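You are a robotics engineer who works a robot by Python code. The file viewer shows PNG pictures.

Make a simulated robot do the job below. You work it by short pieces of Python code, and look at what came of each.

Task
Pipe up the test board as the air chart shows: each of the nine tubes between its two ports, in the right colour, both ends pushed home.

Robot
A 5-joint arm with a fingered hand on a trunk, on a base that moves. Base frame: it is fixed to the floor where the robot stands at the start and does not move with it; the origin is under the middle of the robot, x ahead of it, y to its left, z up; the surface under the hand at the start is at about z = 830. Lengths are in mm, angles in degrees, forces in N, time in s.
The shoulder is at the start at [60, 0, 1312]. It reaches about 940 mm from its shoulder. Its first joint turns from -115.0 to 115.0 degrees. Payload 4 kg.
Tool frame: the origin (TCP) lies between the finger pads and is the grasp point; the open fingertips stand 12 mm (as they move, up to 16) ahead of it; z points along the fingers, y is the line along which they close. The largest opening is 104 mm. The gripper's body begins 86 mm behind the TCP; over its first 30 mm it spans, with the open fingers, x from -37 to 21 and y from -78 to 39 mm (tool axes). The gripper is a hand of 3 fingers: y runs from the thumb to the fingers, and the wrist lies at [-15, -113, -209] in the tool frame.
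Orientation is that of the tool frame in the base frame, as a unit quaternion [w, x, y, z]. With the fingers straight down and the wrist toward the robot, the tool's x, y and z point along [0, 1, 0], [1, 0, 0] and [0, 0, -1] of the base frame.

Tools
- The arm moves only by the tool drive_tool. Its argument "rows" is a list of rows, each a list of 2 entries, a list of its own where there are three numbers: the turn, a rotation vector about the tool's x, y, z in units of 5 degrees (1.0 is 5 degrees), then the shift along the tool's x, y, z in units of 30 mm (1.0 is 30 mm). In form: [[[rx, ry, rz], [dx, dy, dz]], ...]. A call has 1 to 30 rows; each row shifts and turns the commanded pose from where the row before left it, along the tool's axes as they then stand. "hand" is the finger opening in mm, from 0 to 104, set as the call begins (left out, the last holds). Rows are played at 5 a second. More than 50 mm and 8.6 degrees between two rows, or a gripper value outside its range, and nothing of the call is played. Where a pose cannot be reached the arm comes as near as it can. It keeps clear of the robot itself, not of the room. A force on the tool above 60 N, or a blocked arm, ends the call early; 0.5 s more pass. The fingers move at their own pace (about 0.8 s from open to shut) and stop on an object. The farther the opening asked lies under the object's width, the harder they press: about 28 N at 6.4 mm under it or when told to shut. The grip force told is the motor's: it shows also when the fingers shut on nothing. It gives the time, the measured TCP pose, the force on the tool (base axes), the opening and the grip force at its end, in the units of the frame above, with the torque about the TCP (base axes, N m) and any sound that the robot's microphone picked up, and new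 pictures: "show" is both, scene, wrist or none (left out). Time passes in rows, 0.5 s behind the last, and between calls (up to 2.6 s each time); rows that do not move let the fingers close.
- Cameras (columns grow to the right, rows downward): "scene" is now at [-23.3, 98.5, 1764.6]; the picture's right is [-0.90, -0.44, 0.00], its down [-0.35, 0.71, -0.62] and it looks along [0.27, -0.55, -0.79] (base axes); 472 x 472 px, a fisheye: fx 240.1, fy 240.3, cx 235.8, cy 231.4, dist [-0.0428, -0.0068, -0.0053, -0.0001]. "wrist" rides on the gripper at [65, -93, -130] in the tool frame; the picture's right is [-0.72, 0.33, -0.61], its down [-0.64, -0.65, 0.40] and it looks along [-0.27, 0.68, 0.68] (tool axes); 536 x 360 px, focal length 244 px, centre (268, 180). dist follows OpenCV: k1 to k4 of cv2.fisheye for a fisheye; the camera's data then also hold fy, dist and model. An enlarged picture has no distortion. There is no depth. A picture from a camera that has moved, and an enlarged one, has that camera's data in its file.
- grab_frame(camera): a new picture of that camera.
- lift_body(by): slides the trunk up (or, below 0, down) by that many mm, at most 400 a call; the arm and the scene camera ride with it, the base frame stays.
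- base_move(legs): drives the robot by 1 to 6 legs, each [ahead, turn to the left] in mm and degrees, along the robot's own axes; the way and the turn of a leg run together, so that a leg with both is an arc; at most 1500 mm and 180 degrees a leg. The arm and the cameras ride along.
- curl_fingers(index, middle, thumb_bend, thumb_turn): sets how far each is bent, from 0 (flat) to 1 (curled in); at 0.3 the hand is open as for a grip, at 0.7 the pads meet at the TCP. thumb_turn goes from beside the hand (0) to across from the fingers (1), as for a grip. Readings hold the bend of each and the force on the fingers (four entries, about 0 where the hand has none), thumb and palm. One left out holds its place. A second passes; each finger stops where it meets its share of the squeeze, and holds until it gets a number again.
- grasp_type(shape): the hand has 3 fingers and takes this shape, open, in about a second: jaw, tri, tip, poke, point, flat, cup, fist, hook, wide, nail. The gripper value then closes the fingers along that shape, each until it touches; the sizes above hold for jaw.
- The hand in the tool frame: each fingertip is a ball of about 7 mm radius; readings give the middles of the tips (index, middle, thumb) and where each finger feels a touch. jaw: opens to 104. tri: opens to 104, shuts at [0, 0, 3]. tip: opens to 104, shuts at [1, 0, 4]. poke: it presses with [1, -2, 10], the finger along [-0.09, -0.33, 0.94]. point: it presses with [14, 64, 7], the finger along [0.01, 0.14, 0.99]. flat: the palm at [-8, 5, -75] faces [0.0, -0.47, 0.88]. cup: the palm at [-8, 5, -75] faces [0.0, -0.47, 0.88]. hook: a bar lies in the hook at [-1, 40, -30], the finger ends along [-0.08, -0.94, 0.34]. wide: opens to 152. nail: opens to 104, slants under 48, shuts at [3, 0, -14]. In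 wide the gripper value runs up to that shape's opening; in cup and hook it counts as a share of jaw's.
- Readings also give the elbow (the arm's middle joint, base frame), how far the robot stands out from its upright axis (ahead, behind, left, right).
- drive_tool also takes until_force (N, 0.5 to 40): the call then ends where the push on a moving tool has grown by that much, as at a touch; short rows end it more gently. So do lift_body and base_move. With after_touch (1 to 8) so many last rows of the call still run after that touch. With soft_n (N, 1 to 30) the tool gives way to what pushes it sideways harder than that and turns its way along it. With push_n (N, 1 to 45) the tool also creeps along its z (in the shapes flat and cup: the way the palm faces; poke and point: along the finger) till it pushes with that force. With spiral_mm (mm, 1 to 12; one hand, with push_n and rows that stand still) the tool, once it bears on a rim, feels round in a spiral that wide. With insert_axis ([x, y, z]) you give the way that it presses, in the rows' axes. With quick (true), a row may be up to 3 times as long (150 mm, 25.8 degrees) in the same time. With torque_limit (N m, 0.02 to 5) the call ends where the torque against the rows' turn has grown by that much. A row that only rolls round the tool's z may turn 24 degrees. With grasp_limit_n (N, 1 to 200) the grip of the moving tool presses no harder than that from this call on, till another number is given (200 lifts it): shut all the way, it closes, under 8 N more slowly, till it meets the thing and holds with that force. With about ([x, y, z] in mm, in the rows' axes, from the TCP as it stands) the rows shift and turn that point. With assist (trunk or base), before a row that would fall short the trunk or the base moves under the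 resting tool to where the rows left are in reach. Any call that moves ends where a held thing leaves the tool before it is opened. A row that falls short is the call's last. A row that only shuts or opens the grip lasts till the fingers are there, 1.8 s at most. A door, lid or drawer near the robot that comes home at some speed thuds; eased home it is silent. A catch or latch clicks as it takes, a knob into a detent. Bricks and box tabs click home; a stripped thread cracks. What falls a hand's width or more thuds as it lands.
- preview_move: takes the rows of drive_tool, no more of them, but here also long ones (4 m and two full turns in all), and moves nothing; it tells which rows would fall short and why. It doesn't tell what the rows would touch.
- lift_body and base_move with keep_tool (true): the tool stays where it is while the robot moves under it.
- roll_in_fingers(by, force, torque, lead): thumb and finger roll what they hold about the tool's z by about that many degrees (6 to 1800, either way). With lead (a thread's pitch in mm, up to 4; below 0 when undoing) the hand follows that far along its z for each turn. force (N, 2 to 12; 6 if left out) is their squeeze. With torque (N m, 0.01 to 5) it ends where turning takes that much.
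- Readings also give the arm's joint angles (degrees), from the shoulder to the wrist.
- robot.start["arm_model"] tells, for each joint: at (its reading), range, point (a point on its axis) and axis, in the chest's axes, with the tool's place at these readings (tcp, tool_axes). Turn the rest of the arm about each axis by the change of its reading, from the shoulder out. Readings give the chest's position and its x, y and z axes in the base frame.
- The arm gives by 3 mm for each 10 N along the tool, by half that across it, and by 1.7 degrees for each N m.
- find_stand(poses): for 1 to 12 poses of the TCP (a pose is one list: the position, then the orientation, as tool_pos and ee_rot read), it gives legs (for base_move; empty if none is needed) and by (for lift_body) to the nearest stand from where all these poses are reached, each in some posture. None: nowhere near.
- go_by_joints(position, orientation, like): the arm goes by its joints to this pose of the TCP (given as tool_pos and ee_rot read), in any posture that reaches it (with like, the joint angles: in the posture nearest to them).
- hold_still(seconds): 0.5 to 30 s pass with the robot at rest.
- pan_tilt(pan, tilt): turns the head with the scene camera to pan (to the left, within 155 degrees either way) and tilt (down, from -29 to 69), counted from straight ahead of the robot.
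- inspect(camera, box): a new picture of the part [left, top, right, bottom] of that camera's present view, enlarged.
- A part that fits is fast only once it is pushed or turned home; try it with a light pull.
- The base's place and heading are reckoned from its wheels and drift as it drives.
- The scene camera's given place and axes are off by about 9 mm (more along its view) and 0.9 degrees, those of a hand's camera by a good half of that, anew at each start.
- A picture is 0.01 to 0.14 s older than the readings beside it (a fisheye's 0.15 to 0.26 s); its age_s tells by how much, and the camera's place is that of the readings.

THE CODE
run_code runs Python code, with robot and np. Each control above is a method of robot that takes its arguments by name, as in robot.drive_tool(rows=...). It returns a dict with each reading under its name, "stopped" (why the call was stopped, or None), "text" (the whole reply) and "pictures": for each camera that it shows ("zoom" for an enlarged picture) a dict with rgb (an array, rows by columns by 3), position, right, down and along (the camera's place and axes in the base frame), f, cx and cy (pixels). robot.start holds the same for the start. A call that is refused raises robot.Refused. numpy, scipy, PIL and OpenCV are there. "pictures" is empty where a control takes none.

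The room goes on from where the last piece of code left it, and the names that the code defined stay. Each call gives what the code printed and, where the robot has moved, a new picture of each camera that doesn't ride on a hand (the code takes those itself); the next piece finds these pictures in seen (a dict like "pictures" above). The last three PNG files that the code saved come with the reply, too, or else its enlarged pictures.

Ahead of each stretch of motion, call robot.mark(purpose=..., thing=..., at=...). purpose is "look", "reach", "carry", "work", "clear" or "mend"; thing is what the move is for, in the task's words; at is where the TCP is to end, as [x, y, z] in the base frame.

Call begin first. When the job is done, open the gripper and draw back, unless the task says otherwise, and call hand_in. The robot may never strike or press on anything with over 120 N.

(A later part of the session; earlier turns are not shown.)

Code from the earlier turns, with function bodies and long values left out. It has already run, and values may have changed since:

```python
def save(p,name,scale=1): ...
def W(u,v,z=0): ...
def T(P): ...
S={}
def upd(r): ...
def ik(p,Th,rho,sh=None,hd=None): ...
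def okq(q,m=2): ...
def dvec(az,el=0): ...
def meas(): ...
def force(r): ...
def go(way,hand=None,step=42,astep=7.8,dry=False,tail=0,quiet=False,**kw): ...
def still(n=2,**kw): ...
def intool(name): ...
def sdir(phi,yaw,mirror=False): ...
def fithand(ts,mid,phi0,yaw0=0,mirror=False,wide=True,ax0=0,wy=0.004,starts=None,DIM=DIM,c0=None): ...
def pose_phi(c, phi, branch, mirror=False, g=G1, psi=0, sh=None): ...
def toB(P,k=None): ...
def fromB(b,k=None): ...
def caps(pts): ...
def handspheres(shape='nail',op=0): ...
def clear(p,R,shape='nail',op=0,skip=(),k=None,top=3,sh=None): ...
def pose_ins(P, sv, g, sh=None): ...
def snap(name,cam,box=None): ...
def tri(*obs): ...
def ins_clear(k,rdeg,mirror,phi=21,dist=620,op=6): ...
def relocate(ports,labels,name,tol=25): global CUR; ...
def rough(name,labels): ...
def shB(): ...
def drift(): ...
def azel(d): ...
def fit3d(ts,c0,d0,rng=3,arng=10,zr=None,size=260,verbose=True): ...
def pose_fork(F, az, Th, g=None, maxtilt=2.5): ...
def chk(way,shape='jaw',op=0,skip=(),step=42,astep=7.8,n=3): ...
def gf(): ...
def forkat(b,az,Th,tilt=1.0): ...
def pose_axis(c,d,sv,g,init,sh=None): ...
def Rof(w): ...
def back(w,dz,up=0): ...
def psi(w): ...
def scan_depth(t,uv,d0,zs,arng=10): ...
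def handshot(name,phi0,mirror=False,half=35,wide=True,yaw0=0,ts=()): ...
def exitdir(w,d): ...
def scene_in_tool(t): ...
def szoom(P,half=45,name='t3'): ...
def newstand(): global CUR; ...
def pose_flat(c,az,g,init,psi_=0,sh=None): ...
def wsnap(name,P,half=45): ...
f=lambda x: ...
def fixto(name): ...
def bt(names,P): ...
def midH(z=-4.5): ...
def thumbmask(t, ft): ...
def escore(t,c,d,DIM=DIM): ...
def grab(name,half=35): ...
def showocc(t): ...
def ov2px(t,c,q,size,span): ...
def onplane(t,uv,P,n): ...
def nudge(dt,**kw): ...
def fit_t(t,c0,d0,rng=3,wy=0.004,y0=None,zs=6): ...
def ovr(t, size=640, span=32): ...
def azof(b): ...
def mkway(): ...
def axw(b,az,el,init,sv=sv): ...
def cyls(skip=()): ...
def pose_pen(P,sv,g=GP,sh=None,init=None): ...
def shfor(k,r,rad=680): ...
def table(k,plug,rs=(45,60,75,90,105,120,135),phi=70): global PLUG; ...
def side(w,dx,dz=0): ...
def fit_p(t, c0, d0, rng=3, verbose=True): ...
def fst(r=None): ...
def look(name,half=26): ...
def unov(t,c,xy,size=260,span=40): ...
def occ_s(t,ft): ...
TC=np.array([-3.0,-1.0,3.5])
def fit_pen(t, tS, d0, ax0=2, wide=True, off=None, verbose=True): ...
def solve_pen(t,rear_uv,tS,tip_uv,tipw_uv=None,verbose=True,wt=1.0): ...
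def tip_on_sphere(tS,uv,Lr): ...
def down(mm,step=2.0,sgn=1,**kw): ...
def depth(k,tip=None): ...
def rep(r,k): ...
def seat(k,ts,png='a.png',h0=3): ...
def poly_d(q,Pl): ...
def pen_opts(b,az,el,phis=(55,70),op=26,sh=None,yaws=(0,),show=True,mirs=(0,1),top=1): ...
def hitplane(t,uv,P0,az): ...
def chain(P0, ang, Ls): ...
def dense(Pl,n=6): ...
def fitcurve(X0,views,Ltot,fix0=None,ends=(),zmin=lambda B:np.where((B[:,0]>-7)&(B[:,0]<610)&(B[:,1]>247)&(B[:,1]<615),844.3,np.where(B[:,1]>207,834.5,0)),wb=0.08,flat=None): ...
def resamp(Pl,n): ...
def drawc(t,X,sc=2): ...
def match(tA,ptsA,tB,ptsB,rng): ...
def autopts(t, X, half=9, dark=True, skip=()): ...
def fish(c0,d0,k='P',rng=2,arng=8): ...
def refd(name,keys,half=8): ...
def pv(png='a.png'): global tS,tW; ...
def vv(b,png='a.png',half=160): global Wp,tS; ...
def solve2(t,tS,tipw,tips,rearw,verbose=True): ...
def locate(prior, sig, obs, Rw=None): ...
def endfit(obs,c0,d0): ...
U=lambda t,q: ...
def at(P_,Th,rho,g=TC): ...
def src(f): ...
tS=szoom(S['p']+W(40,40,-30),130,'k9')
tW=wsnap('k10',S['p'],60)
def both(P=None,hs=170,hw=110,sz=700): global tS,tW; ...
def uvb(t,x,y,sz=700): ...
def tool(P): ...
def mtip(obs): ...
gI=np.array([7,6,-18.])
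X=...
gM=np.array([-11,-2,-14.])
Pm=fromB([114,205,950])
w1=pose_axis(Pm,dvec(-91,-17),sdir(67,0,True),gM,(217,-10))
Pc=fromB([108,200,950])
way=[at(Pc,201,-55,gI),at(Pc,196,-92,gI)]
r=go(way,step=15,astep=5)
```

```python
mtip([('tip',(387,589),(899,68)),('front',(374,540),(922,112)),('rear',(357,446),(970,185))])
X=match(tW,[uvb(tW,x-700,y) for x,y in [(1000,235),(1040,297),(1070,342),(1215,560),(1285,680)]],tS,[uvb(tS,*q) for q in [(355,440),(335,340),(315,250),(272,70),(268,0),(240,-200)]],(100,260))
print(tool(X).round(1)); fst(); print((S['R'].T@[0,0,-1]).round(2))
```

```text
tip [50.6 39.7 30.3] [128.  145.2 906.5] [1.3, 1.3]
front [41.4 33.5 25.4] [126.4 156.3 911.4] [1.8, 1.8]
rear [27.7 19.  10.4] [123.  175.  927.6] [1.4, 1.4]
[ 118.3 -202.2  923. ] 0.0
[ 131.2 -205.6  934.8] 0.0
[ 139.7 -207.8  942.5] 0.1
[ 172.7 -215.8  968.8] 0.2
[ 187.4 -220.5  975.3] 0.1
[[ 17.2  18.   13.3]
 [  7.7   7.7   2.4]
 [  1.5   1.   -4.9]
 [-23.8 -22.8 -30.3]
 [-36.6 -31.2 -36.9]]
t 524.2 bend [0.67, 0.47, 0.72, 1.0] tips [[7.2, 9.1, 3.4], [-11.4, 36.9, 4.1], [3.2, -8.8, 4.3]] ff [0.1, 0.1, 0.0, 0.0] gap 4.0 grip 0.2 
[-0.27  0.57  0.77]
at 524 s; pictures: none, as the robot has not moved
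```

```python
r=upd(robot.curl_fingers(middle=0.72)); fst(r)
r=upd(robot.curl_fingers(index=0.61,thumb_bend=0.69)); fst(r)
gM=np.array([-11,-3,-11.]); Pm=meas()[0]+meas()[1]@gM; print(toB(Pm))
w1=at(Pm,190,-45,gM); R_=Rof(w1); print((R_.T@dvec(-88,-33)).round(2),(R_.T@[0,0,-1]).round(2))
chk([w1],'jaw',20)
r=go([w1],step=15,astep=5)
print(T(force(r)).round(1),toB(S['p']).round(1))
both(S['p']+W(0,-15,0),hs=60,hw=55)
```

```text
t 525.2 bend [0.67, 0.71, 0.72, 1.0] tips [[7.2, 9.1, 3.4], [-11.2, 5.2, 0.8], [3.2, -8.8, 4.3]] ff [0.0, 0.1, 0.0, 0.1] gap 4.0 grip 0.1 ('', None)
t 526.1 bend [0.61, 0.72, 0.7, 1.0] tips [[5.3, 19.3, 4.1], [-10.3, 3.0, 0.2], [3.2, -8.8, 4.3]] ff [0.0, 0.1, 0.0, 0.0] gap 13.2 grip 0.0 ('', None)
[112.94840983 219.87624743 945.89895158]
[0.62 0.1  0.78] [-0.12  0.69  0.71]
8 rows; least [(69.1, 'middle-KB', 7), (70.5, 'middle-KB', 6), (74.0, 'middle-KB', 5)] IK bad [] q end [-58.  32. 101.  57. -45.]
t 528.8 uvz [128.2 214.4 937.5] Th 190.1 rho -45.2 off 0.02 F [ 0.4 -0.5  0.2] gap 13.2 grip 0.0 sh [ 210. -198. 1110.] hd 45.5 q [-57.8  32.2 100.9  57.1 -45. ] None
  err [ 1.7  1.1 -0.1] 0.20 deg ff [0.  0.  0.  0.  0.1 0.1] 
[0.3 0.6 0.2] [114.2 208.1 937.5]
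at 529 s; pictures: scene, a.png
```

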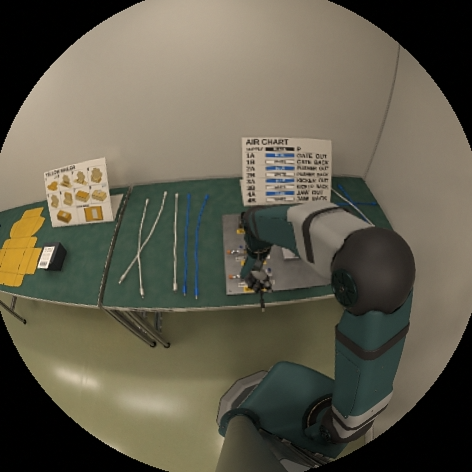

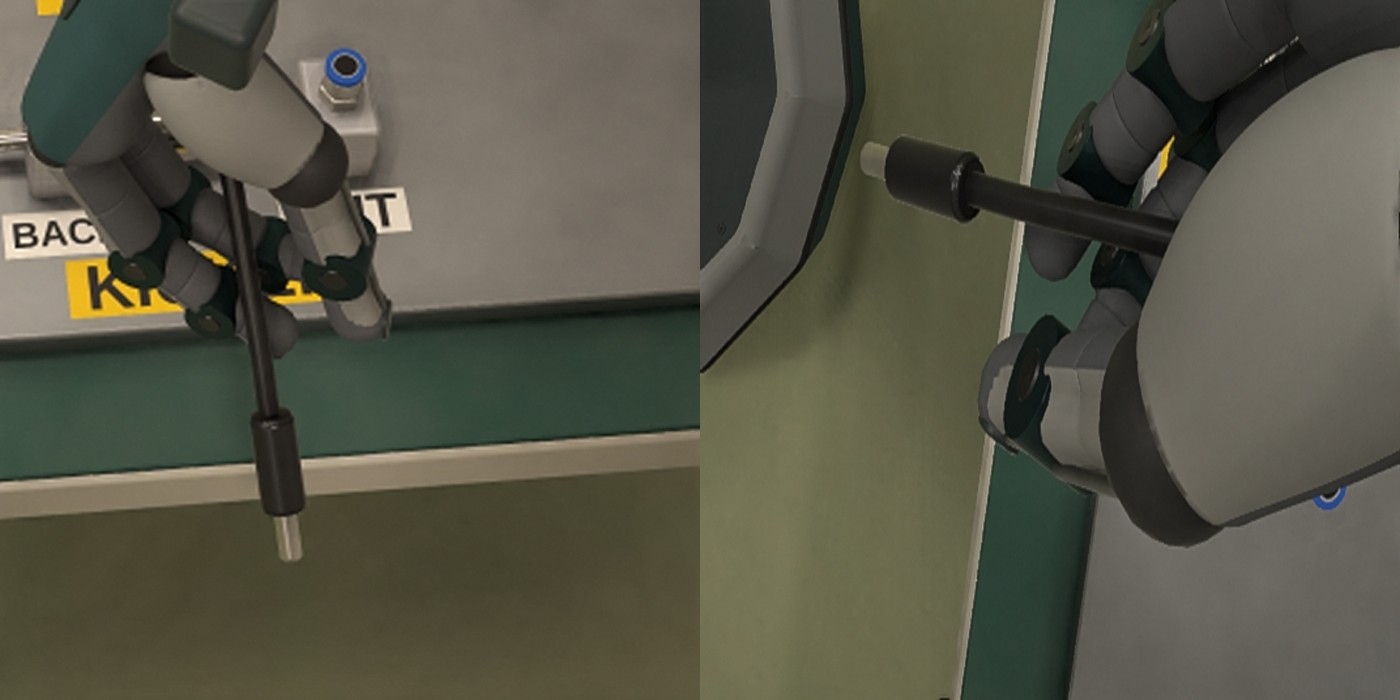

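```python
mtip([('tip',(291,558),(864,158)),('front',(282,510),(888,165)),('rear',(271,418),(966,187))])
X=match(tW,[uvb(tW,x-700,y) for x,y in [(1010,197),(1060,211),(1110,224),(1165,236)]],tS,[uvb(tS,*q) for q in [(268,415),(257,330),(245,250),(233,180),(205,0)]],(100,260))
print(tool(X).round(1)); fst(); print(toB(X).round(1))
```

```text
tip [46.3 26.3 47. ] [ 98.6 155.5 891.5] [0.1, 0.1]
front [42.4 20.5 32.8] [ 96.5 163.3 905. ] [0.2, 0.2]
rear [27.6 18.6 14.5] [ 95.1 183.3 917.5] [0.2, 0.2]
[ 138.4 -173.8  965.7] 0.0
[ 146.2 -177.   970.1] 0.0
[ 153.4 -179.3  976.9] 0.0
[ 159.5 -180.   989.1] 0.0
[[ 31.   -7.9 -26.9]
 [ 24.6  -8.1 -34. ]
 [ 19.6 -10.  -42.6]
 [ 17.2 -15.3 -54.9]]
t 528.8 bend [0.61, 0.72, 0.7, 1.0] tips [[5.3, 19.3, 4.1], [-10.3, 3.0, 0.2], [3.2, -8.8, 4.3]] ff [0.0, 0.0, 0.1, 0.1] gap 13.2 grip 0.0 
[[ 87.9 190.6 965.7]
 [ 87.3 199.  970.1]
 [ 86.3 206.5 976.9]
 [ 84.3 212.3 989.1]]
at 529 s; pictures: none, as the robot has not moved
```

```python
Q=np.array([-6,-1,-4.]); fd=np.array([0,-0.6,0.8])
for u in (180,220,250,280,310):
    v=551-np.sqrt(345**2-(u-119.5)**2); az=np.degrees(np.arctan2(v-551,u-119.5))
    for sv in ([0.42,0,0.9],[0.42,0.25,0.87]):
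        sv=np.array(sv)/np.linalg.norm(sv); w=pose_axis(fromB([u,v,950]),dvec(az,-33),sv,Q,(200,-50)); R_=Rof(w); g=R_.T@[0,0,-1]; ld=g-(g@sv)*sv; ld/=np.linalg.norm(ld)
        n=np.cross(sv,fd); n/=-np.linalg.norm(n); s=fd-(fd@sv)*sv; s/=np.linalg.norm(s)
        print(u,round(v),round(az),sv.round(2),np.round(w[1:]),'slope to tip %.0f'%np.degrees(np.arcsin(ld@s)),ld.round(2),ik(*w).round(),clear(w[0],R_,'jaw',40,top=1))
```

```text
180 211 -80 [0.42 0.   0.91] [193. -45.] slope to tip -29 [-0.47  0.86  0.22] [-49.  32. 101.  61. -45.] [('middle-KO', 64.5)]
180 211 -80 [0.42 0.25 0.87] [205. -60.] slope to tip -21 [-0.71  0.69  0.14] [-50.  39.  92.  74. -60.] [('middle-KO', 71.8)]
220 221 -73 [0.42 0.   0.91] [194. -59.] slope to tip -25 [-0.52  0.82  0.24] [-44.  33.  99.  62. -59.] [('middle-KO', 70.4)]
220 221 -73 [0.42 0.25 0.87] [206. -78.] slope to tip -11 [-0.79  0.57  0.22] [-45.  39.  91.  77. -78.] [('middle-board', 79.8)]
250 232 -68 [0.42 0.   0.91] [195. -70.] slope to tip -22 [-0.57  0.78  0.26] [-41.  34.  96.  65. -70.] [('middle-board', 74.1)]
250 232 -68 [0.42 0.25 0.87] [209. -94.] slope to tip -2 [-0.86  0.43  0.29] [-42.  41.  87.  81. -94.] [('middle-board', 81.2)]
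280 246 -62 [0.42 0.   0.91] [197. -81.] slope to tip -17 [-0.62  0.73  0.29] [-38.  37.  92.  68. -81.] [('middle-board', 74.6)]
280 246 -62 [0.42 0.25 0.87] [ 216. -115.] slope to tip 13 [-0.9   0.19  0.38] [ -38.   47.   79.   90. -115.] [('middle-board', 85.7)]
310 263 -56 [0.42 0.   0.91] [201. -94.] slope to tip -11 [-0.69  0.65  0.32] [-35.  41.  84.  75. -94.] [('middle-board', 76.5)]
pose_axis residual 6.3
310 263 -56 [0.42 0.25 0.87] [ 226. -140.] slope to tip 36 [-0.86 -0.2   0.47] [ -34.   56.   64.  106. -140.] [('thumb-valves', 93.3)]
at 529 s; pictures: none, as the robot has not moved
```

```python
for u in (110,160,200,240,270):
    v=551-np.sqrt(345**2-(u-119.5)**2); az=np.degrees(np.arctan2(v-551,u-119.5)); out=[]
    for Th in range(180,250,3):
        for rho in range(-150,0,5):
            w=at(fromB([u,v,950]),Th,rho,Q); R_=Rof(w); sv=R_.T@dvec(az,-35); g=R_.T@[0,0,-1]; ld=g-(g@sv)*sv; ld/=np.linalg.norm(ld)
            s=fd-(fd@sv)*sv; s/=np.linalg.norm(s); sl=np.degrees(np.arcsin(ld@s)); axz=np.degrees(np.arctan2(sv[0],sv[2]))
            if sl>10 and okq(ik(*w),4) and axz>10: out.append((round(axz),Th,rho,round(sl),sv.round(2).tolist(),ld.round(2).tolist()))
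    print(u,sorted(out)[:3])
```

```text
110 [(11, 201, -150, 74, [0.06, 0.95, 0.31], [-0.26, -0.28, 0.92]), (11, 216, -125, 48, [0.1, 0.85, 0.51], [-0.66, -0.33, 0.68]), (11, 225, -95, 18, [0.12, 0.79, 0.6], [-0.95, -0.09, 0.31])]
160 [(10, 222, -140, 53, [0.12, 0.74, 0.66], [-0.61, -0.47, 0.64]), (10, 225, -120, 34, [0.13, 0.69, 0.71], [-0.84, -0.31, 0.45]), (11, 219, -150, 62, [0.12, 0.78, 0.62], [-0.47, -0.51, 0.73])]
200 [(10, 228, -110, 17, [0.15, 0.52, 0.84], [-0.96, -0.12, 0.25]), (10, 231, -140, 47, [0.15, 0.56, 0.82], [-0.72, -0.51, 0.48]), (11, 228, -120, 27, [0.17, 0.54, 0.82], [-0.9, -0.25, 0.35])]
240 [(11, 228, -110, 11, [0.18, 0.37, 0.91], [-0.98, -0.01, 0.2]), (11, 231, -120, 22, [0.18, 0.37, 0.91], [-0.95, -0.18, 0.26]), (11, 234, -130, 32, [0.18, 0.37, 0.91], [-0.89, -0.34, 0.32])]
270 [(10, 231, -115, 12, [0.17, 0.24, 0.96], [-0.98, -0.02, 0.19]), (12, 231, -120, 18, [0.21, 0.25, 0.95], [-0.97, -0.09, 0.24]), (13, 228, -115, 13, [0.22, 0.25, 0.94], [-0.97, 0.01, 0.22])]
at 529 s; pictures: none, as the robot has not moved
```

```python
u=190; v=551-np.sqrt(345**2-(u-119.5)**2); az=np.degrees(np.arctan2(v-551,u-119.5))
for Th,rho in [(210,-100),(213,-105),(216,-105),(216,-110),(219,-110)]:
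    w=at(fromB([u,v,950]),Th,rho,Q); R_=Rof(w); sv=R_.T@dvec(az,-35); g=R_.T@[0,0,-1]; ld=g-(g@sv)*sv; ld/=np.linalg.norm(ld)
    s=fd-(fd@sv)*sv; s/=np.linalg.norm(s); print(Th,rho,round(np.degrees(np.arcsin(ld@s))),round(np.degrees(np.arctan2(sv[0],sv[2]))),sv.round(2),ld.round(2),ik(*w).round(),clear(w[0],R_,'jaw',40,top=1))
way=[at(fromB([150,208,950]),200,-78,Q),at(fromB([u,v,950]),213,-108,Q)]
chk(way,'jaw',40)
robot.mark(purpose='mend',thing='black tube, free end',at=[float(x) for x in way[-1][0]])
r=upd(robot.curl_fingers(index=0.47,middle=0.73,thumb_bend=0.70)); fst(r)
r=go(way,step=15,astep=5)
print(T(force(r)).round(1),toB(S['p']).round(1))
both(S['p']+W(0,-15,0),hs=60,hw=55)
```

```text
210 -100 13 30 [0.43 0.53 0.73] [-0.9   0.18  0.4 ] [ -50.   38.   92.   79. -100.] [('middle-table', 88.9)]
213 -105 17 27 [0.38 0.56 0.73] [-0.91  0.08  0.41] [ -50.   40.   91.   82. -105.] [('middle-table', 90.9)]
216 -105 16 24 [0.33 0.57 0.75] [-0.93  0.05  0.37] [ -50.   42.   88.   86. -105.] [('middle-table', 91.9)]
216 -110 21 24 [0.33 0.59 0.74] [-0.91 -0.01  0.42] [ -50.   42.   89.   86. -110.] [('middle-table', 93.3)]
219 -110 20 21 [0.29 0.58 0.76] [-0.92 -0.05  0.38] [ -50.   44.   86.   89. -110.] [('middle-table', 94.4)]
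9 rows; least [(67.6, 'middle-KB', 0), (73.9, 'middle-board', 1), (78.6, 'middle-board', 2)] IK bad [] q end [ -50.   40.   91.   82. -108.]
t 529.7 bend [0.47, 0.73, 0.72, 1.0] tips [[6.6, 36.4, 3.9], [-9.0, 1.5, -0.3], [3.2, -8.8, 4.3]] ff [0.0, 0.0, 0.1, 0.1] gap 30.4 grip 0.1 ('', None)
t 533.1 uvz [209.2 211.1 949.6] Th 212.8 rho -108.1 off 0.04 F [-0.3  0.3 -0.8] gap 30.4 grip 0.1 sh [ 210. -199. 1110.] hd 45.5 q [ -49.9   39.6   91.1   82.3 -107.9] None
  err [ 0.8 -0.6 -0.1] 0.14 deg ff [0.1 0.  0.  0.  0.  0. ] 
[-0.1 -0.4 -0.8] [195.2 207.  949.6]
at 533 s; pictures: scene, a.png
```

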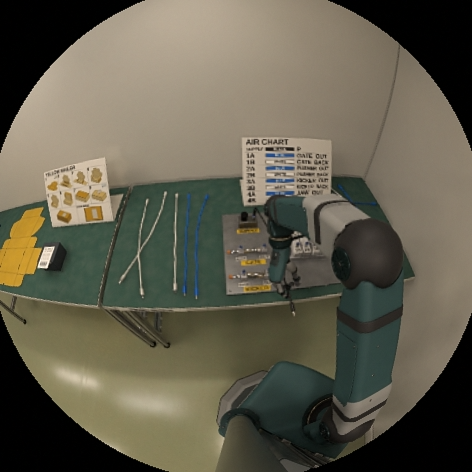

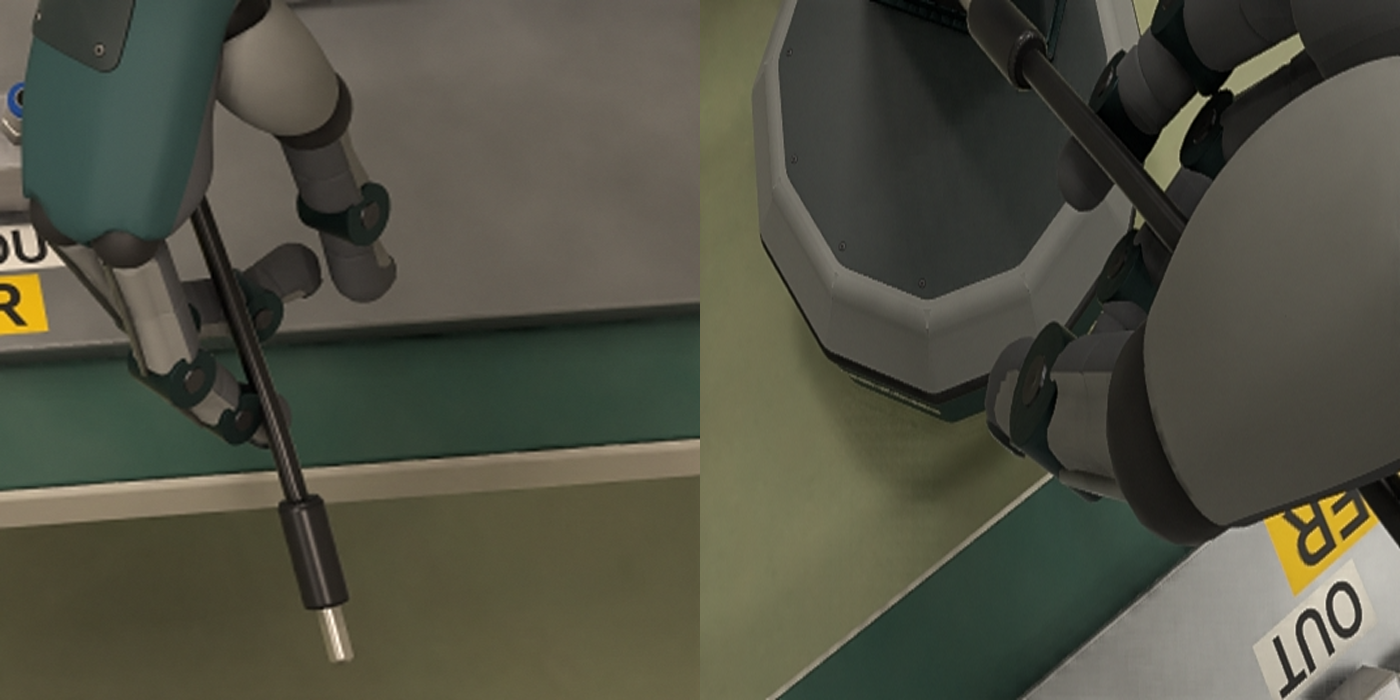

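```python
pp=mtip([('rear',(300,503),(1027,58))])
X=match(tW,[uvb(tW,x-700,y) for x,y in [(1050,88),(1100,150),(1140,197),(1175,235)]],tS,[uvb(tS,*q) for q in [(297,495),(265,390),(232,300),(198,205),(125,0)]],(100,260))
print(tool(X).round(1)); fst(); print(toB(X).round(1)); print((S['R'].T@[0,0,-1]).round(2))
r=robot.grab_frame(camera='wrist'); save(r['pictures']['wrist'],'w.png',2)
```

```text
rear [28.3 49.1  7.4] [177.1 153.2 940.3] [0.6, 0.6]
[  74.6 -240.   942.6] 0.2
[  93.9 -244.9  951.3] 0.1
[ 106.9 -247.6  956.4] 0.1
[ 117.  -249.5  960.9] 0.2
[[ 22.   44.    2.7]
 [ 10.2  31.4 -10.5]
 [  1.9  23.7 -19. ]
 [ -4.4  17.7 -26.1]]
t 533.1 bend [0.47, 0.73, 0.72, 1.0] tips [[6.6, 36.4, 3.9], [-9.0, 1.5, -0.3], [3.2, -8.8, 4.3]] ff [0.1, 0.0, 0.0, 0.0] gap 30.4 grip 0.1 
[[175.3 162.1 942.6]
 [171.2 181.6 951.3]
 [168.  194.5 956.4]
 [165.3 204.4 960.9]]
[-0.52  0.37  0.77]
at 533 s; pictures: w.png
```

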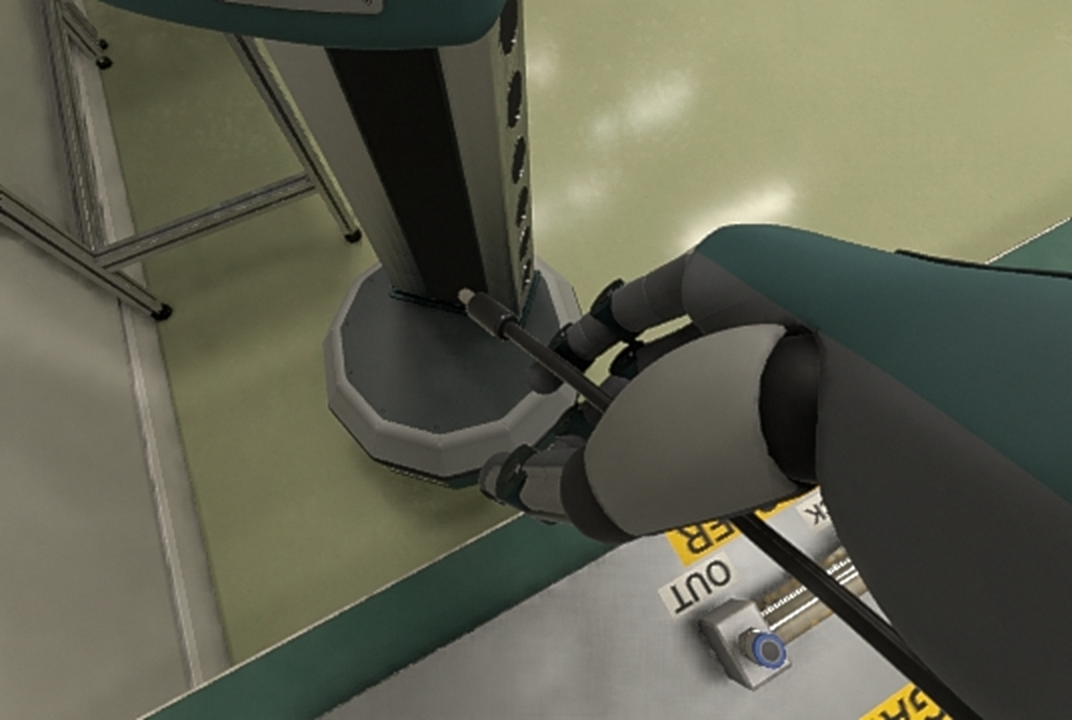

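```python
r=upd(robot.curl_fingers(index=0.68,middle=0.50)); fst(r)
u=180; v=551-np.sqrt(322**2-(u-119.5)**2)
w1=at(fromB([u,v,950]),217,-115,Q); chk([w1],'jaw',40)
robot.mark(purpose='mend',thing='black tube, free end',at=[float(x) for x in w1[0]])
r=go([w1],step=10,astep=3)
print(T(force(r)).round(1),toB(S['p']).round(1))
both(S['p']+W(0,-15,0),hs=60,hw=65)
```

```text
t 534.2 bend [0.67, 0.51, 0.72, 1.0] tips [[6.1, 9.5, 5.5], [-11.1, 31.0, 4.4], [3.2, -8.8, 4.3]] ff [0.0, 0.0, 0.0, 0.0] gap 3.7 grip 0.0 ('', None)
2 rows; least [(90.8, 'middle-board', 1), (92.3, 'middle-table', 0)] IK bad [] q end [ -51.   45.   82.   90. -115.]
t 535.8 uvz [198.5 231.7 948.9] Th 217.0 rho -115.2 off 0.04 F [ 0.6 -0.8 -0.5] gap 3.4 grip 0.1 sh [ 210. -198. 1110.] hd 45.5 q [ -51.    44.8   82.7   89.5 -115.1] None
  err [-0.9 -1.6 -0.6] 0.24 deg ff [0.1 0.  0.1 0.  0.  0. ] 
[ 0.5  0.9 -0.5] [184.  227.3 948.9]
at 536 s; pictures: scene, a.png
```

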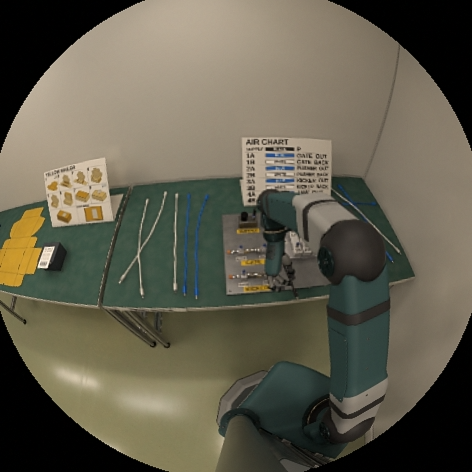

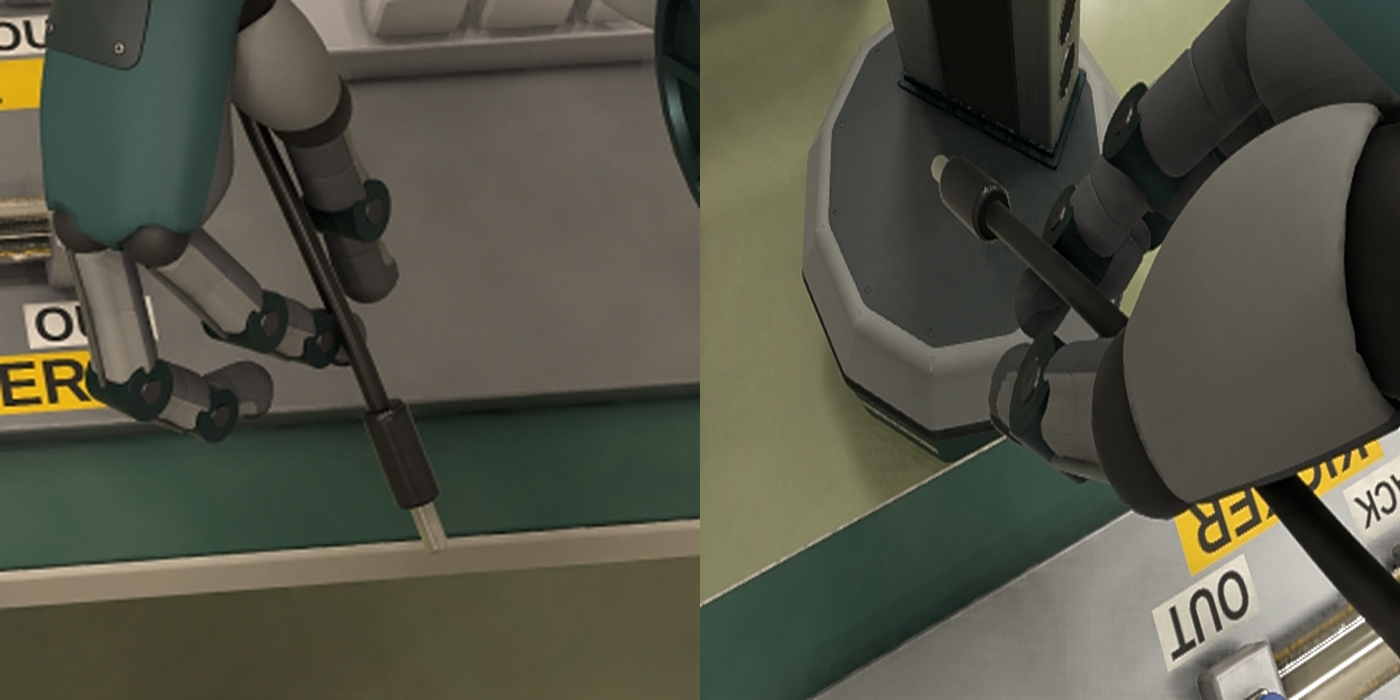

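```python
pp=mtip([('tip',(436,550),(936,160)),('front',(418,500),(955,178)),('rear',(383,408),(992,213))])
X=match(tW,[uvb(tW,x-700,y) for x,y in [(1020,240),(1065,280),(1110,320),(1285,495),(1380,610)]],tS,[uvb(tS,*q) for q in [(378,405),(335,300),(290,200),(252,120),(195,0),(100,-200)]],(70,260))
print(tool(X).round(1)); fst(); print(toB(X).round(1)); print((S['R'].T@[0,0,-1]).round(2))
```

```text
tip [39.3 40.8 40.3] [202.3 164.2 927.5] [1.7, 1.7]
front [34.1 33.5 30. ] [198.2 174.9 934.8] [1.2, 1.2]
rear [25.3 20.2 10.6] [190.7 194.2 949.1] [1.0, 1.0]
[ 107.  -267.9  952.5] 0.1
[ 124.7 -268.8  964.5] 0.2
[ 139.1 -269.4  973.8] 0.2
[ 179.  -271.3  995. ] 0.4
[ 195.1 -273.2 1001.5] 0.2
[[ 18.8  15.3   3.6]
 [ 11.1   4.4 -13.1]
 [  4.5  -4.2 -26.5]
 [-16.3 -27.  -59.5]
 [-25.6 -36.6 -70.7]]
t 535.8 bend [0.67, 0.5, 0.72, 1.0] tips [[6.1, 9.9, 3.6], [-10.7, 32.5, 4.6], [3.2, -8.8, 4.3]] ff [0.1, 0.0, 0.0, 0.0] gap 3.4 grip 0.1 
[[ 186.3  203.5  952.5]
 [ 179.4  219.7  964.5]
 [ 173.6  232.9  973.8]
 [ 157.9  269.7  995. ]
 [ 152.6  285.  1001.5]]
[-0.54  0.28  0.79]
at 536 s; pictures: none, as the robot has not moved
```

```python
dW=meas()[1]@np.array([0.37,0.53,0.76]); print(azel(dW))
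pts={'I67':(6,9.9,3.6),'I63':(6,15.5,4),'Ij':(7,19,-17),'M73':(-10,1.5,-0.5),'Mj':(-11,20,-20),'T':(3.2,-8.8,4.3),'Tj':(0,-22,-20),'Tb':(0,-36,-50)}
def xs(w,d):
    R_=Rof(w); t=R_.T@d; g=R_.T@[0,0,-1.]; e=g-(g@t)*t; e/=np.linalg.norm(e); s=np.cross(t,e)
    return t.round(2),{k:(round(float(np.dot(p,s))),round(float(np.dot(p,e)))) for k,p in pts.items()}
for Th,rho in [(217,-115),(217,-125),(217,-135),(220,-135),(214,-135),(217,-145),(222,-145)]:
    w=at(fromB([180,235,950]),Th,rho,Q); print(Th,rho,*xs(w,dW/np.linalg.norm(dW)),clear(w[0],Rof(w),'jaw',40,top=1))
```

```text
(np.float64(-70.39638555377023), np.float64(-33.239989681381076))
217 -115 [0.37 0.53 0.76] {'I67': (-5, -4), 'I63': (-10, -4), 'Ij': (-22, -14), 'M73': (-4, 9), 'Mj': (-29, 1), 'T': (10, -1), 'Tj': (9, -9), 'Tb': (7, -22)} [('middle-board', 90.7)]
217 -125 [0.37 0.58 0.73] {'I67': (-4, -4), 'I63': (-8, -5), 'Ij': (-20, -17), 'M73': (-5, 8), 'Mj': (-29, -4), 'T': (10, 1), 'Tj': (9, -8), 'Tb': (7, -22)} [('thumb-KO', 93.0)]
217 -135 [0.37 0.63 0.69] {'I67': (-3, -5), 'I63': (-7, -6), 'Ij': (-17, -20), 'M73': (-7, 7), 'Mj': (-29, -9), 'T': (10, 2), 'Tj': (9, -7), 'Tb': (8, -22)} [('thumb-KO', 88.0)]
220 -135 [0.33 0.61 0.72] {'I67': (-3, -5), 'I63': (-7, -7), 'Ij': (-16, -21), 'M73': (-7, 7), 'Mj': (-28, -9), 'T': (10, 3), 'Tj': (9, -6), 'Tb': (8, -19)} [('thumb-KO', 87.2)]
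214 -135 [0.4  0.64 0.65] {'I67': (-3, -4), 'I63': (-7, -5), 'Ij': (-17, -20), 'M73': (-7, 7), 'Mj': (-29, -9), 'T': (10, 2), 'Tj': (8, -9), 'Tb': (7, -25)} [('thumb-KO', 88.9)]
217 -145 [0.35 0.67 0.65] {'I67': (-1, -5), 'I63': (-5, -6), 'Ij': (-13, -23), 'M73': (-8, 6), 'Mj': (-27, -13), 'T': (9, 4), 'Tj': (8, -6), 'Tb': (8, -22)} [('thumb-KO', 83.1)]
222 -145 [0.3  0.63 0.71] {'I67': (-1, -6), 'I63': (-5, -8), 'Ij': (-13, -23), 'M73': (-8, 6), 'Mj': (-27, -14), 'T': (9, 4), 'Tj': (9, -4), 'Tb': (9, -17)} [('thumb-KO', 81.6)]
at 536 s; pictures: none, as the robot has not moved
```

```python
w1=at(fromB([176,238,950]),219,-140,Q); chk([w1],'jaw',20)
r=upd(robot.curl_fingers(middle=0.73)); fst(r)
r=go([w1],step=10,astep=4)
print(T(force(r)).round(1),toB(S['p']).round(1))
both(S['p']+W(0,-15,0),hs=60,hw=65)
```

```text
5 rows; least [(82.6, 'thumb-KO', 4), (84.3, 'thumb-KO', 3), (87.6, 'thumb-KO', 2)] IK bad [] q end [ -51.   45.   82.   92. -140.]
t 536.8 bend [0.67, 0.73, 0.71, 1.0] tips [[6.1, 9.9, 3.6], [-10.6, 1.9, -0.9], [4.4, -7.2, 3.9]] ff [0.0, 0.0, 0.0, 0.0] gap 3.3 grip 0.0 ('', None)
t 538.8 uvz [197.1 239.  950.2] Th 218.8 rho -140.0 off -0.01 F [0.5 0.7 0.8] gap 3.2 grip 0.1 sh [ 210. -198. 1110.] hd 45.5 q [ -50.6   44.3   82.5   92.  -139.9] None
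  err [-0.   0.1  1.5] 0.18 deg ff [0.  0.  0.1 0.1 0.  0.1] 
[-0.8  0.2  0.8] [182.4 234.6 950.2]
at 539 s; pictures: scene, a.png
```

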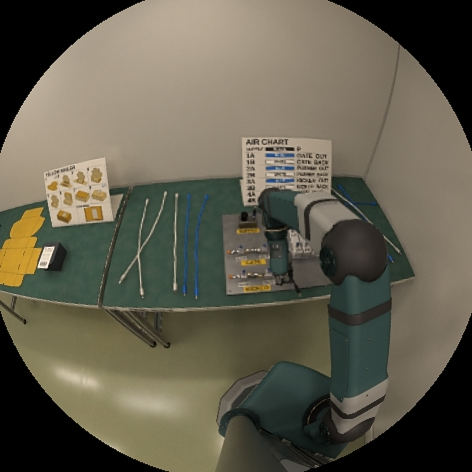

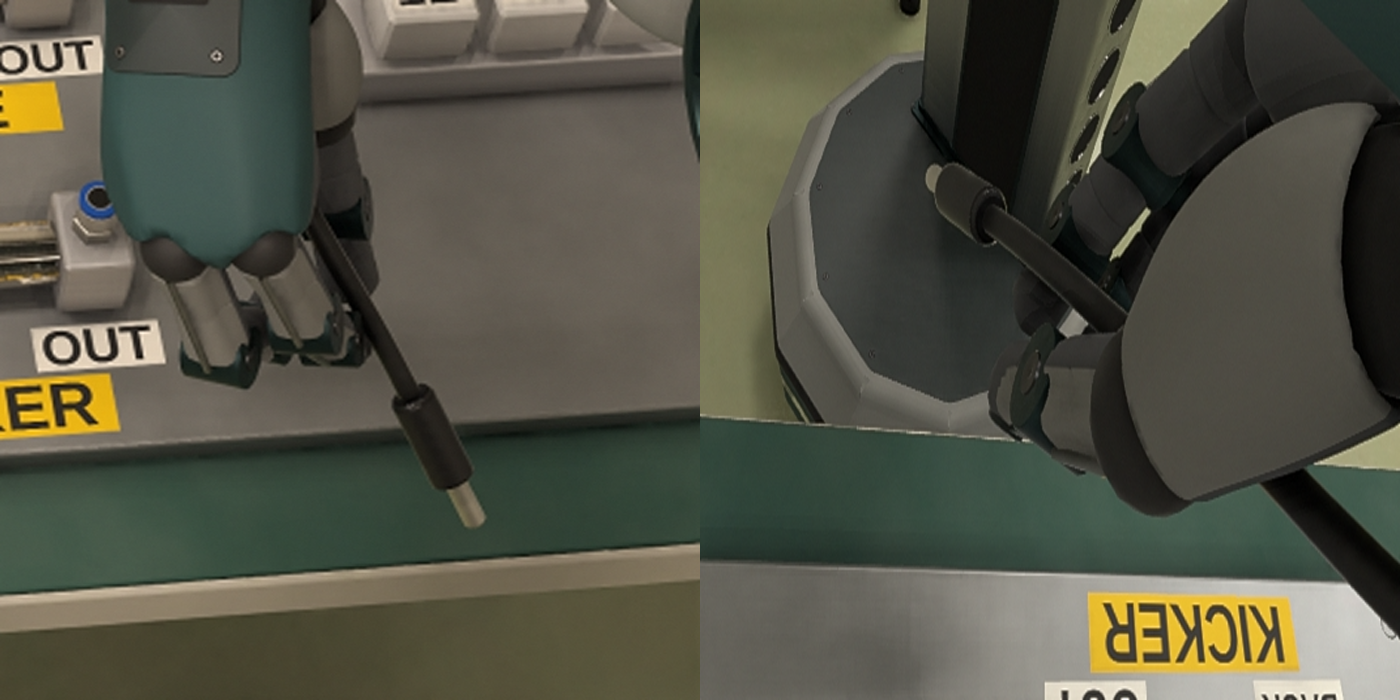

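```python
r=upd(robot.curl_fingers(index=0.42)); fst(r)
both(S['p']+W(0,-15,0),hs=60,hw=65)
```

```text
t 539.9 bend [0.43, 0.73, 0.72, 1.0] tips [[5.5, 42.5, 4.4], [-10.6, 0.8, -1.0], [4.4, -7.2, 3.9]] ff [0.0, 0.0, 0.0, 0.0] gap 35.7 grip 0.1 ('', None)
at 540 s; pictures: scene, a.png
```

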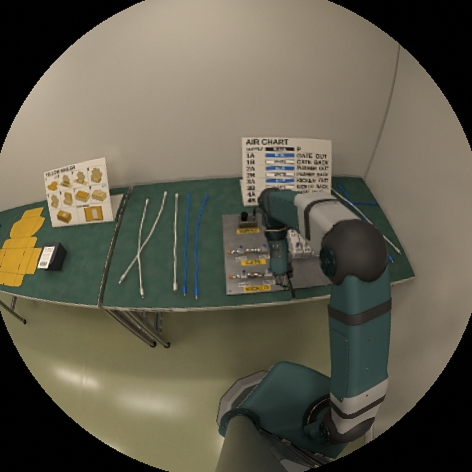

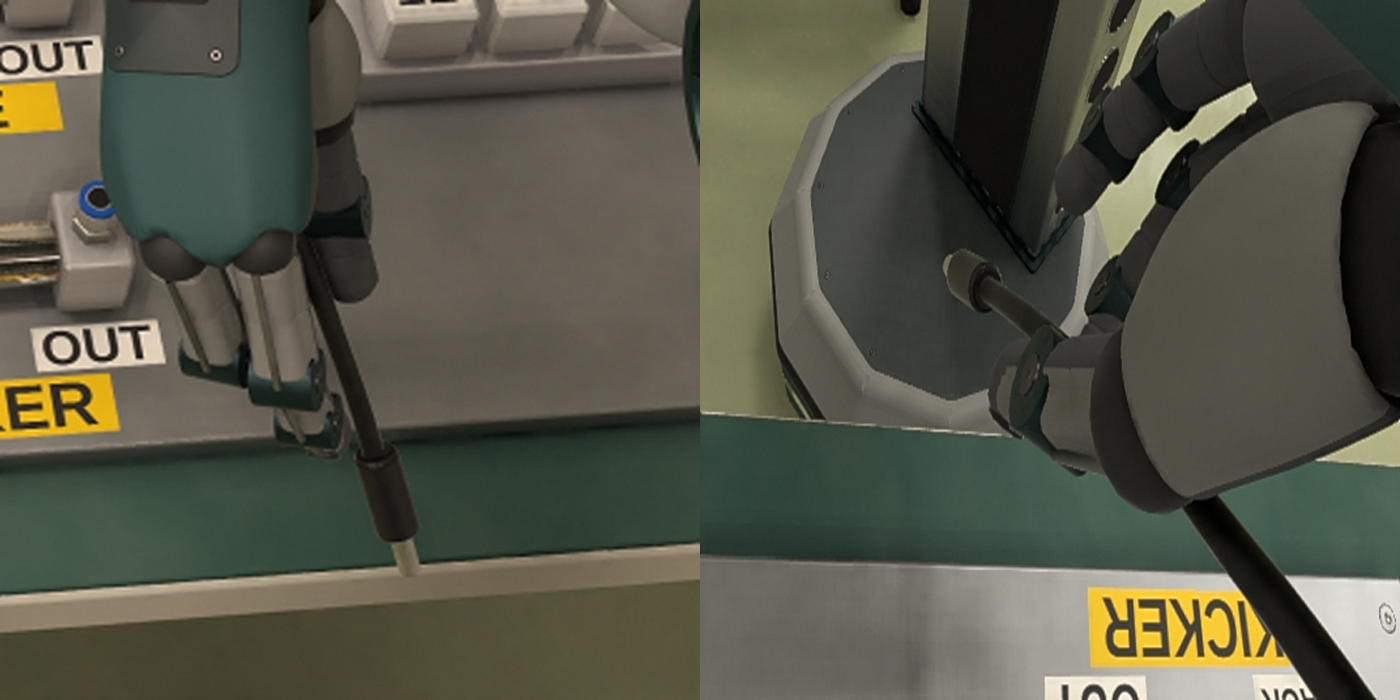

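```python
pp=mtip([('tip',(410,573),(948,263)),('front',(398,535),(960,270)),('rear',(376,458),(986,288))])
X=match(tW,[uvb(tW,x-700,y) for x,y in [(1000,299),(1030,323),(1210,515),(1290,620)]],tS,[uvb(tS,*q) for q in [(373,452),(345,365),(318,285),(303,240),(240,80),(150,-150)]],(70,260))
print(tool(X).round(1)); fst(); print(toB(X).round(1)); print((S['R'].T@[0,0,-1]).round(2))
```

```text
tip [14.8 44.2 74.3] [206.9 182.1 884.4] [1.7, 1.7]
front [12.8 38.4 63.2] [203.1 189.1 894.2] [1.6, 1.6]
rear [ 9.2 26.5 41.7] [196.1 203.3 913.3] [1.1, 1.1]
[ 107.7 -275.7  917.9] 0.2
[ 122.6 -275.8  934.9] 0.0
[ 177.4 -276.4  987.3] 0.0
[ 192.5 -277.1  998.8] 0.2
[[  6.8  23.5  35.9]
 [  3.1  12.3  16.7]
 [-14.6 -28.4 -44.8]
 [-20.3 -39.7 -59. ]]
t 539.9 bend [0.43, 0.73, 0.72, 1.0] tips [[5.5, 42.5, 4.4], [-10.6, 0.8, -1.0], [4.4, -7.2, 3.9]] ff [0.0, 0.0, 0.0, 0.0] gap 35.7 grip 0.1 
[[193.  207.5 917.9]
 [186.6 220.9 934.9]
 [163.2 270.5 987.3]
 [157.2 284.4 998.8]]
[-0.4   0.08  0.91]
at 540 s; pictures: none, as the robot has not moved
```

```python
r=upd(robot.curl_fingers(index=0.645)); fst(r)
way=[at(fromB([175,232,950]),208,-105,Q),at(fromB([172,224,950]),197,-62,Q)]
for w in way: print(*xs(w,dvec(-75,-38)))
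chk(way,'jaw',10)
r=go(way,step=10,astep=5)
print(T(force(r)).round(1),toB(S['p']).round(1)); fst()
both(S['p']+W(0,-15,-10),hs=60,hw=65)
```

```text
t 540.8 bend [0.63, 0.73, 0.72, 1.0] tips [[5.8, 14.3, 3.7], [-10.6, 0.8, -1.0], [4.4, -7.2, 3.9]] ff [0.1, 0.0, 0.0, 0.0] gap 8.8 grip 0.1 ('', None)
[0.41 0.55 0.73] {'I67': (-5, -3), 'I63': (-10, -2), 'Ij': (-24, -11), 'M73': (-3, 9), 'Mj': (-29, 4), 'T': (10, -2), 'Tj': (7, -11), 'Tb': (3, -25)}
[0.44 0.2  0.87] {'I67': (-9, 4), 'I63': (-12, 8), 'Ij': (-25, 6), 'M73': (5, 8), 'Mj': (-16, 18), 'T': (6, -8), 'Tj': (6, -19), 'Tb': (2, -35)}
12 rows; least [(73.9, 'middle-KO', 11), (75.1, 'middle-KO', 10), (77.6, 'middle-KO', 9)] IK bad [] q end [-51.  35.  96.  66. -62.]
t 542.7 uvz [194.4 234.3 948.9] Th 212.6 rho -120.1 off -0.03 F [ 0.  -0.3 -0.5] gap 8.3 grip 0.2 sh [ 210. -198. 1110.] hd 45.5 q [ -51.5   41.4   86.7   84.5 -120.1] stopped in row 7: the held thing left the tool; the commanded pose is now the measured one
  err [ 8.5 12.8  1.2] 60.47 deg ff [0.  0.  0.  0.  0.1 0. ] 
[ 0.3  0.1 -0.5] [179.8 229.8 948.9]
t 542.7 bend [0.64, 0.73, 0.7, 1.0] tips [[5.8, 14.3, 3.7], [-10.6, 0.8, -1.0], [4.4, -7.2, 3.9]] ff [0.0, 0.0, 0.1, 0.0] gap 8.3 grip 0.2
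at 543 s; pictures: scene, a.png
```

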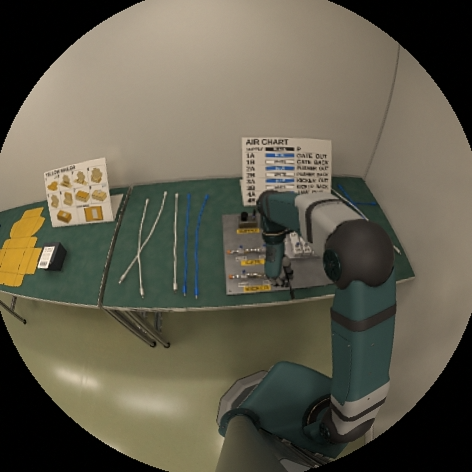

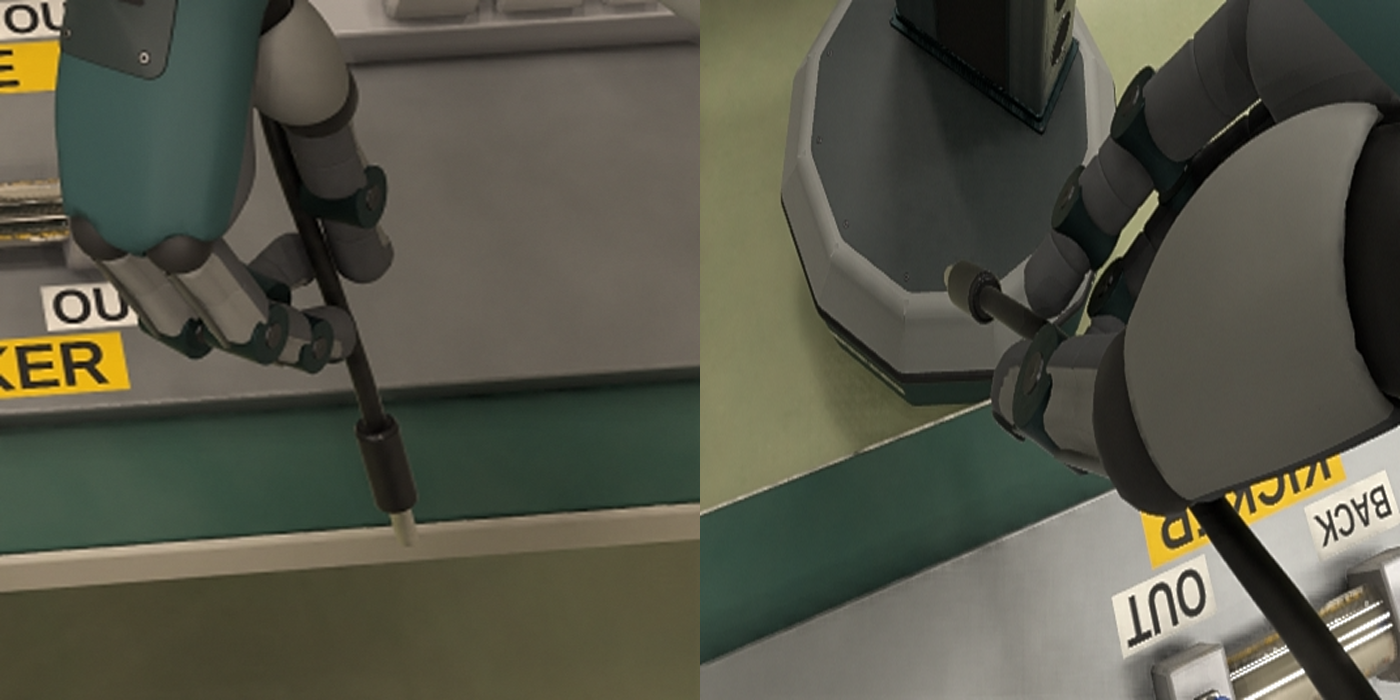

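```python
r=upd(robot.curl_fingers(index=0.665)); fst(r)
way=[at(fromB([174,228,950]),204,-92,Q),at(fromB([172,224,950]),197,-58,Q)]
r=go(way,step=10,astep=5)
print(T(force(r)).round(1),toB(S['p']).round(1)); fst()
both(S['p']+W(0,-15,-10),hs=60,hw=65)
```

```text
t 543.5 bend [0.65, 0.73, 0.7, 1.0] tips [[6.4, 11.9, 5.4], [-10.6, 0.8, -1.0], [4.4, -7.2, 3.9]] ff [0.0, 0.1, 0.0, 0.0] gap 6.6 grip 0.0 ('', None)
t 546.7 uvz [185.7 222.4 947.7] Th 197.2 rho -58.1 off 0.04 F [0.2 0.6 0.9] gap 6.2 grip 0.0 sh [ 210. -199. 1110.] hd 45.5 q [-50.7  35.1  95.3  66.7 -58. ] None
  err [0.1 0.5 0.4] 0.14 deg ff [0.1 0.  0.  0.  0.1 0.1] 
[-0.6 -0.1  0.9] [171.4 217.7 947.7]
t 546.7 bend [0.65, 0.73, 0.7, 1.0] tips [[5.7, 13.0, 4.5], [-10.6, 0.8, -1.0], [4.4, -7.2, 3.9]] ff [0.1, 0.0, 0.1, 0.1] gap 6.2 grip 0.0
at 547 s; pictures: scene, a.png
```

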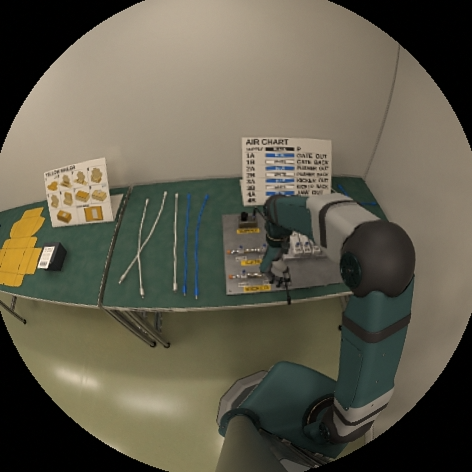

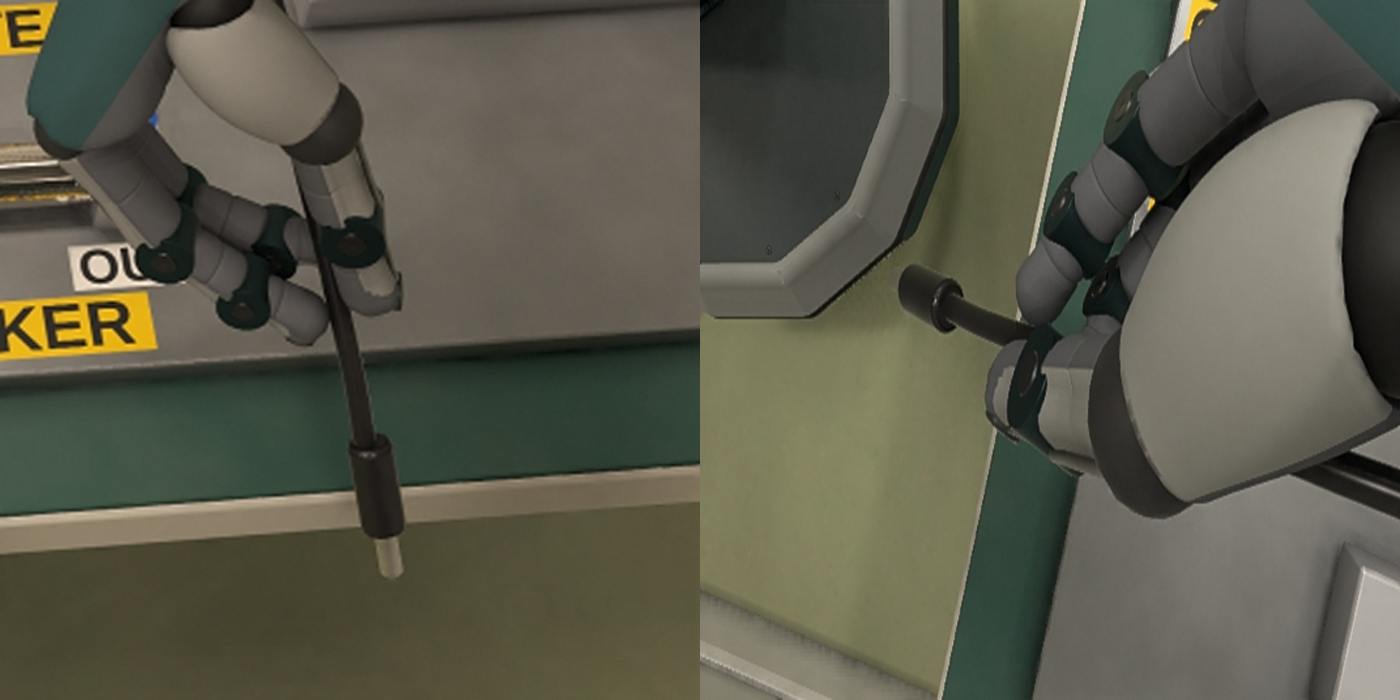

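```python
def slidepose(dist,el,az=-87,z=945,phi=70):
    P_=fromB([119.5+dist*np.cos(np.radians(az)),551+dist*np.sin(np.radians(az)),z]); return pose_axis(P_,dvec(az,el),sdir(phi,0,True),TC,(205,-30))
way=[slidepose(355,-30,-84,947),slidepose(385,-22)]
for w in way: print(toB(w[0]).round(),np.round(w[1:]),(Rof(w).T@[0,0,-1]).round(2))
chk(way,'jaw',10)
robot.mark(purpose='reach',thing='black tube, free end',at=[float(x) for x in way[-1][0]])
r=upd(robot.curl_fingers(middle=0.69,thumb_bend=0.67)); fst(r)
r=go(way,step=8,astep=4,until_force=3)
print(T(force(r)).round(1),toB(S['p']).round(1)); fst()
both(S['p']+W(0,-15,-10),hs=60,hw=65)
```

```text
[152. 199. 949.] [199. -30.] [-0.16  0.79  0.59]
[135. 168. 946.] [207. -22.] [-0.17  0.87  0.46]
6 rows; least [(66.6, 'middle-KO', 2), (67.1, 'middle-KO', 1), (69.0, 'middle-KO', 3)] IK bad [] q end [-54.  37.  96.  73. -22.]
t 547.5 bend [0.65, 0.69, 0.68, 1.0] tips [[5.7, 13.0, 4.5], [-10.9, 8.4, 3.8], [3.4, -12.2, 2.8]] ff [0.0, 0.0, 0.0, 0.1] gap 10.0 grip 0.0 ('', None)
t 551.1 uvz [149.  173.5 945.3] Th 207.2 rho -22.6 off 0.04 F [ 0.  -0.3  0. ] gap 10.0 grip 0.0 sh [ 210. -198. 1110.] hd 45.5 q [-53.7  37.5  96.3  73.3 -22.5] None
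  err [ 0.4 -0.3 -0.6] 0.37 deg ff [0.  0.1 0.  0.1 0.1 0. ] 
[0.3 0.1 0. ] [136.1 167.8 945.3]
t 551.1 bend [0.65, 0.69, 0.68, 1.0] tips [[5.7, 13.0, 4.5], [-10.9, 8.4, 3.8], [3.4, -12.2, 2.8]] ff [0.0, 0.1, 0.1, 0.0] gap 10.0 grip 0.0
at 551 s; pictures: scene, a.png
```

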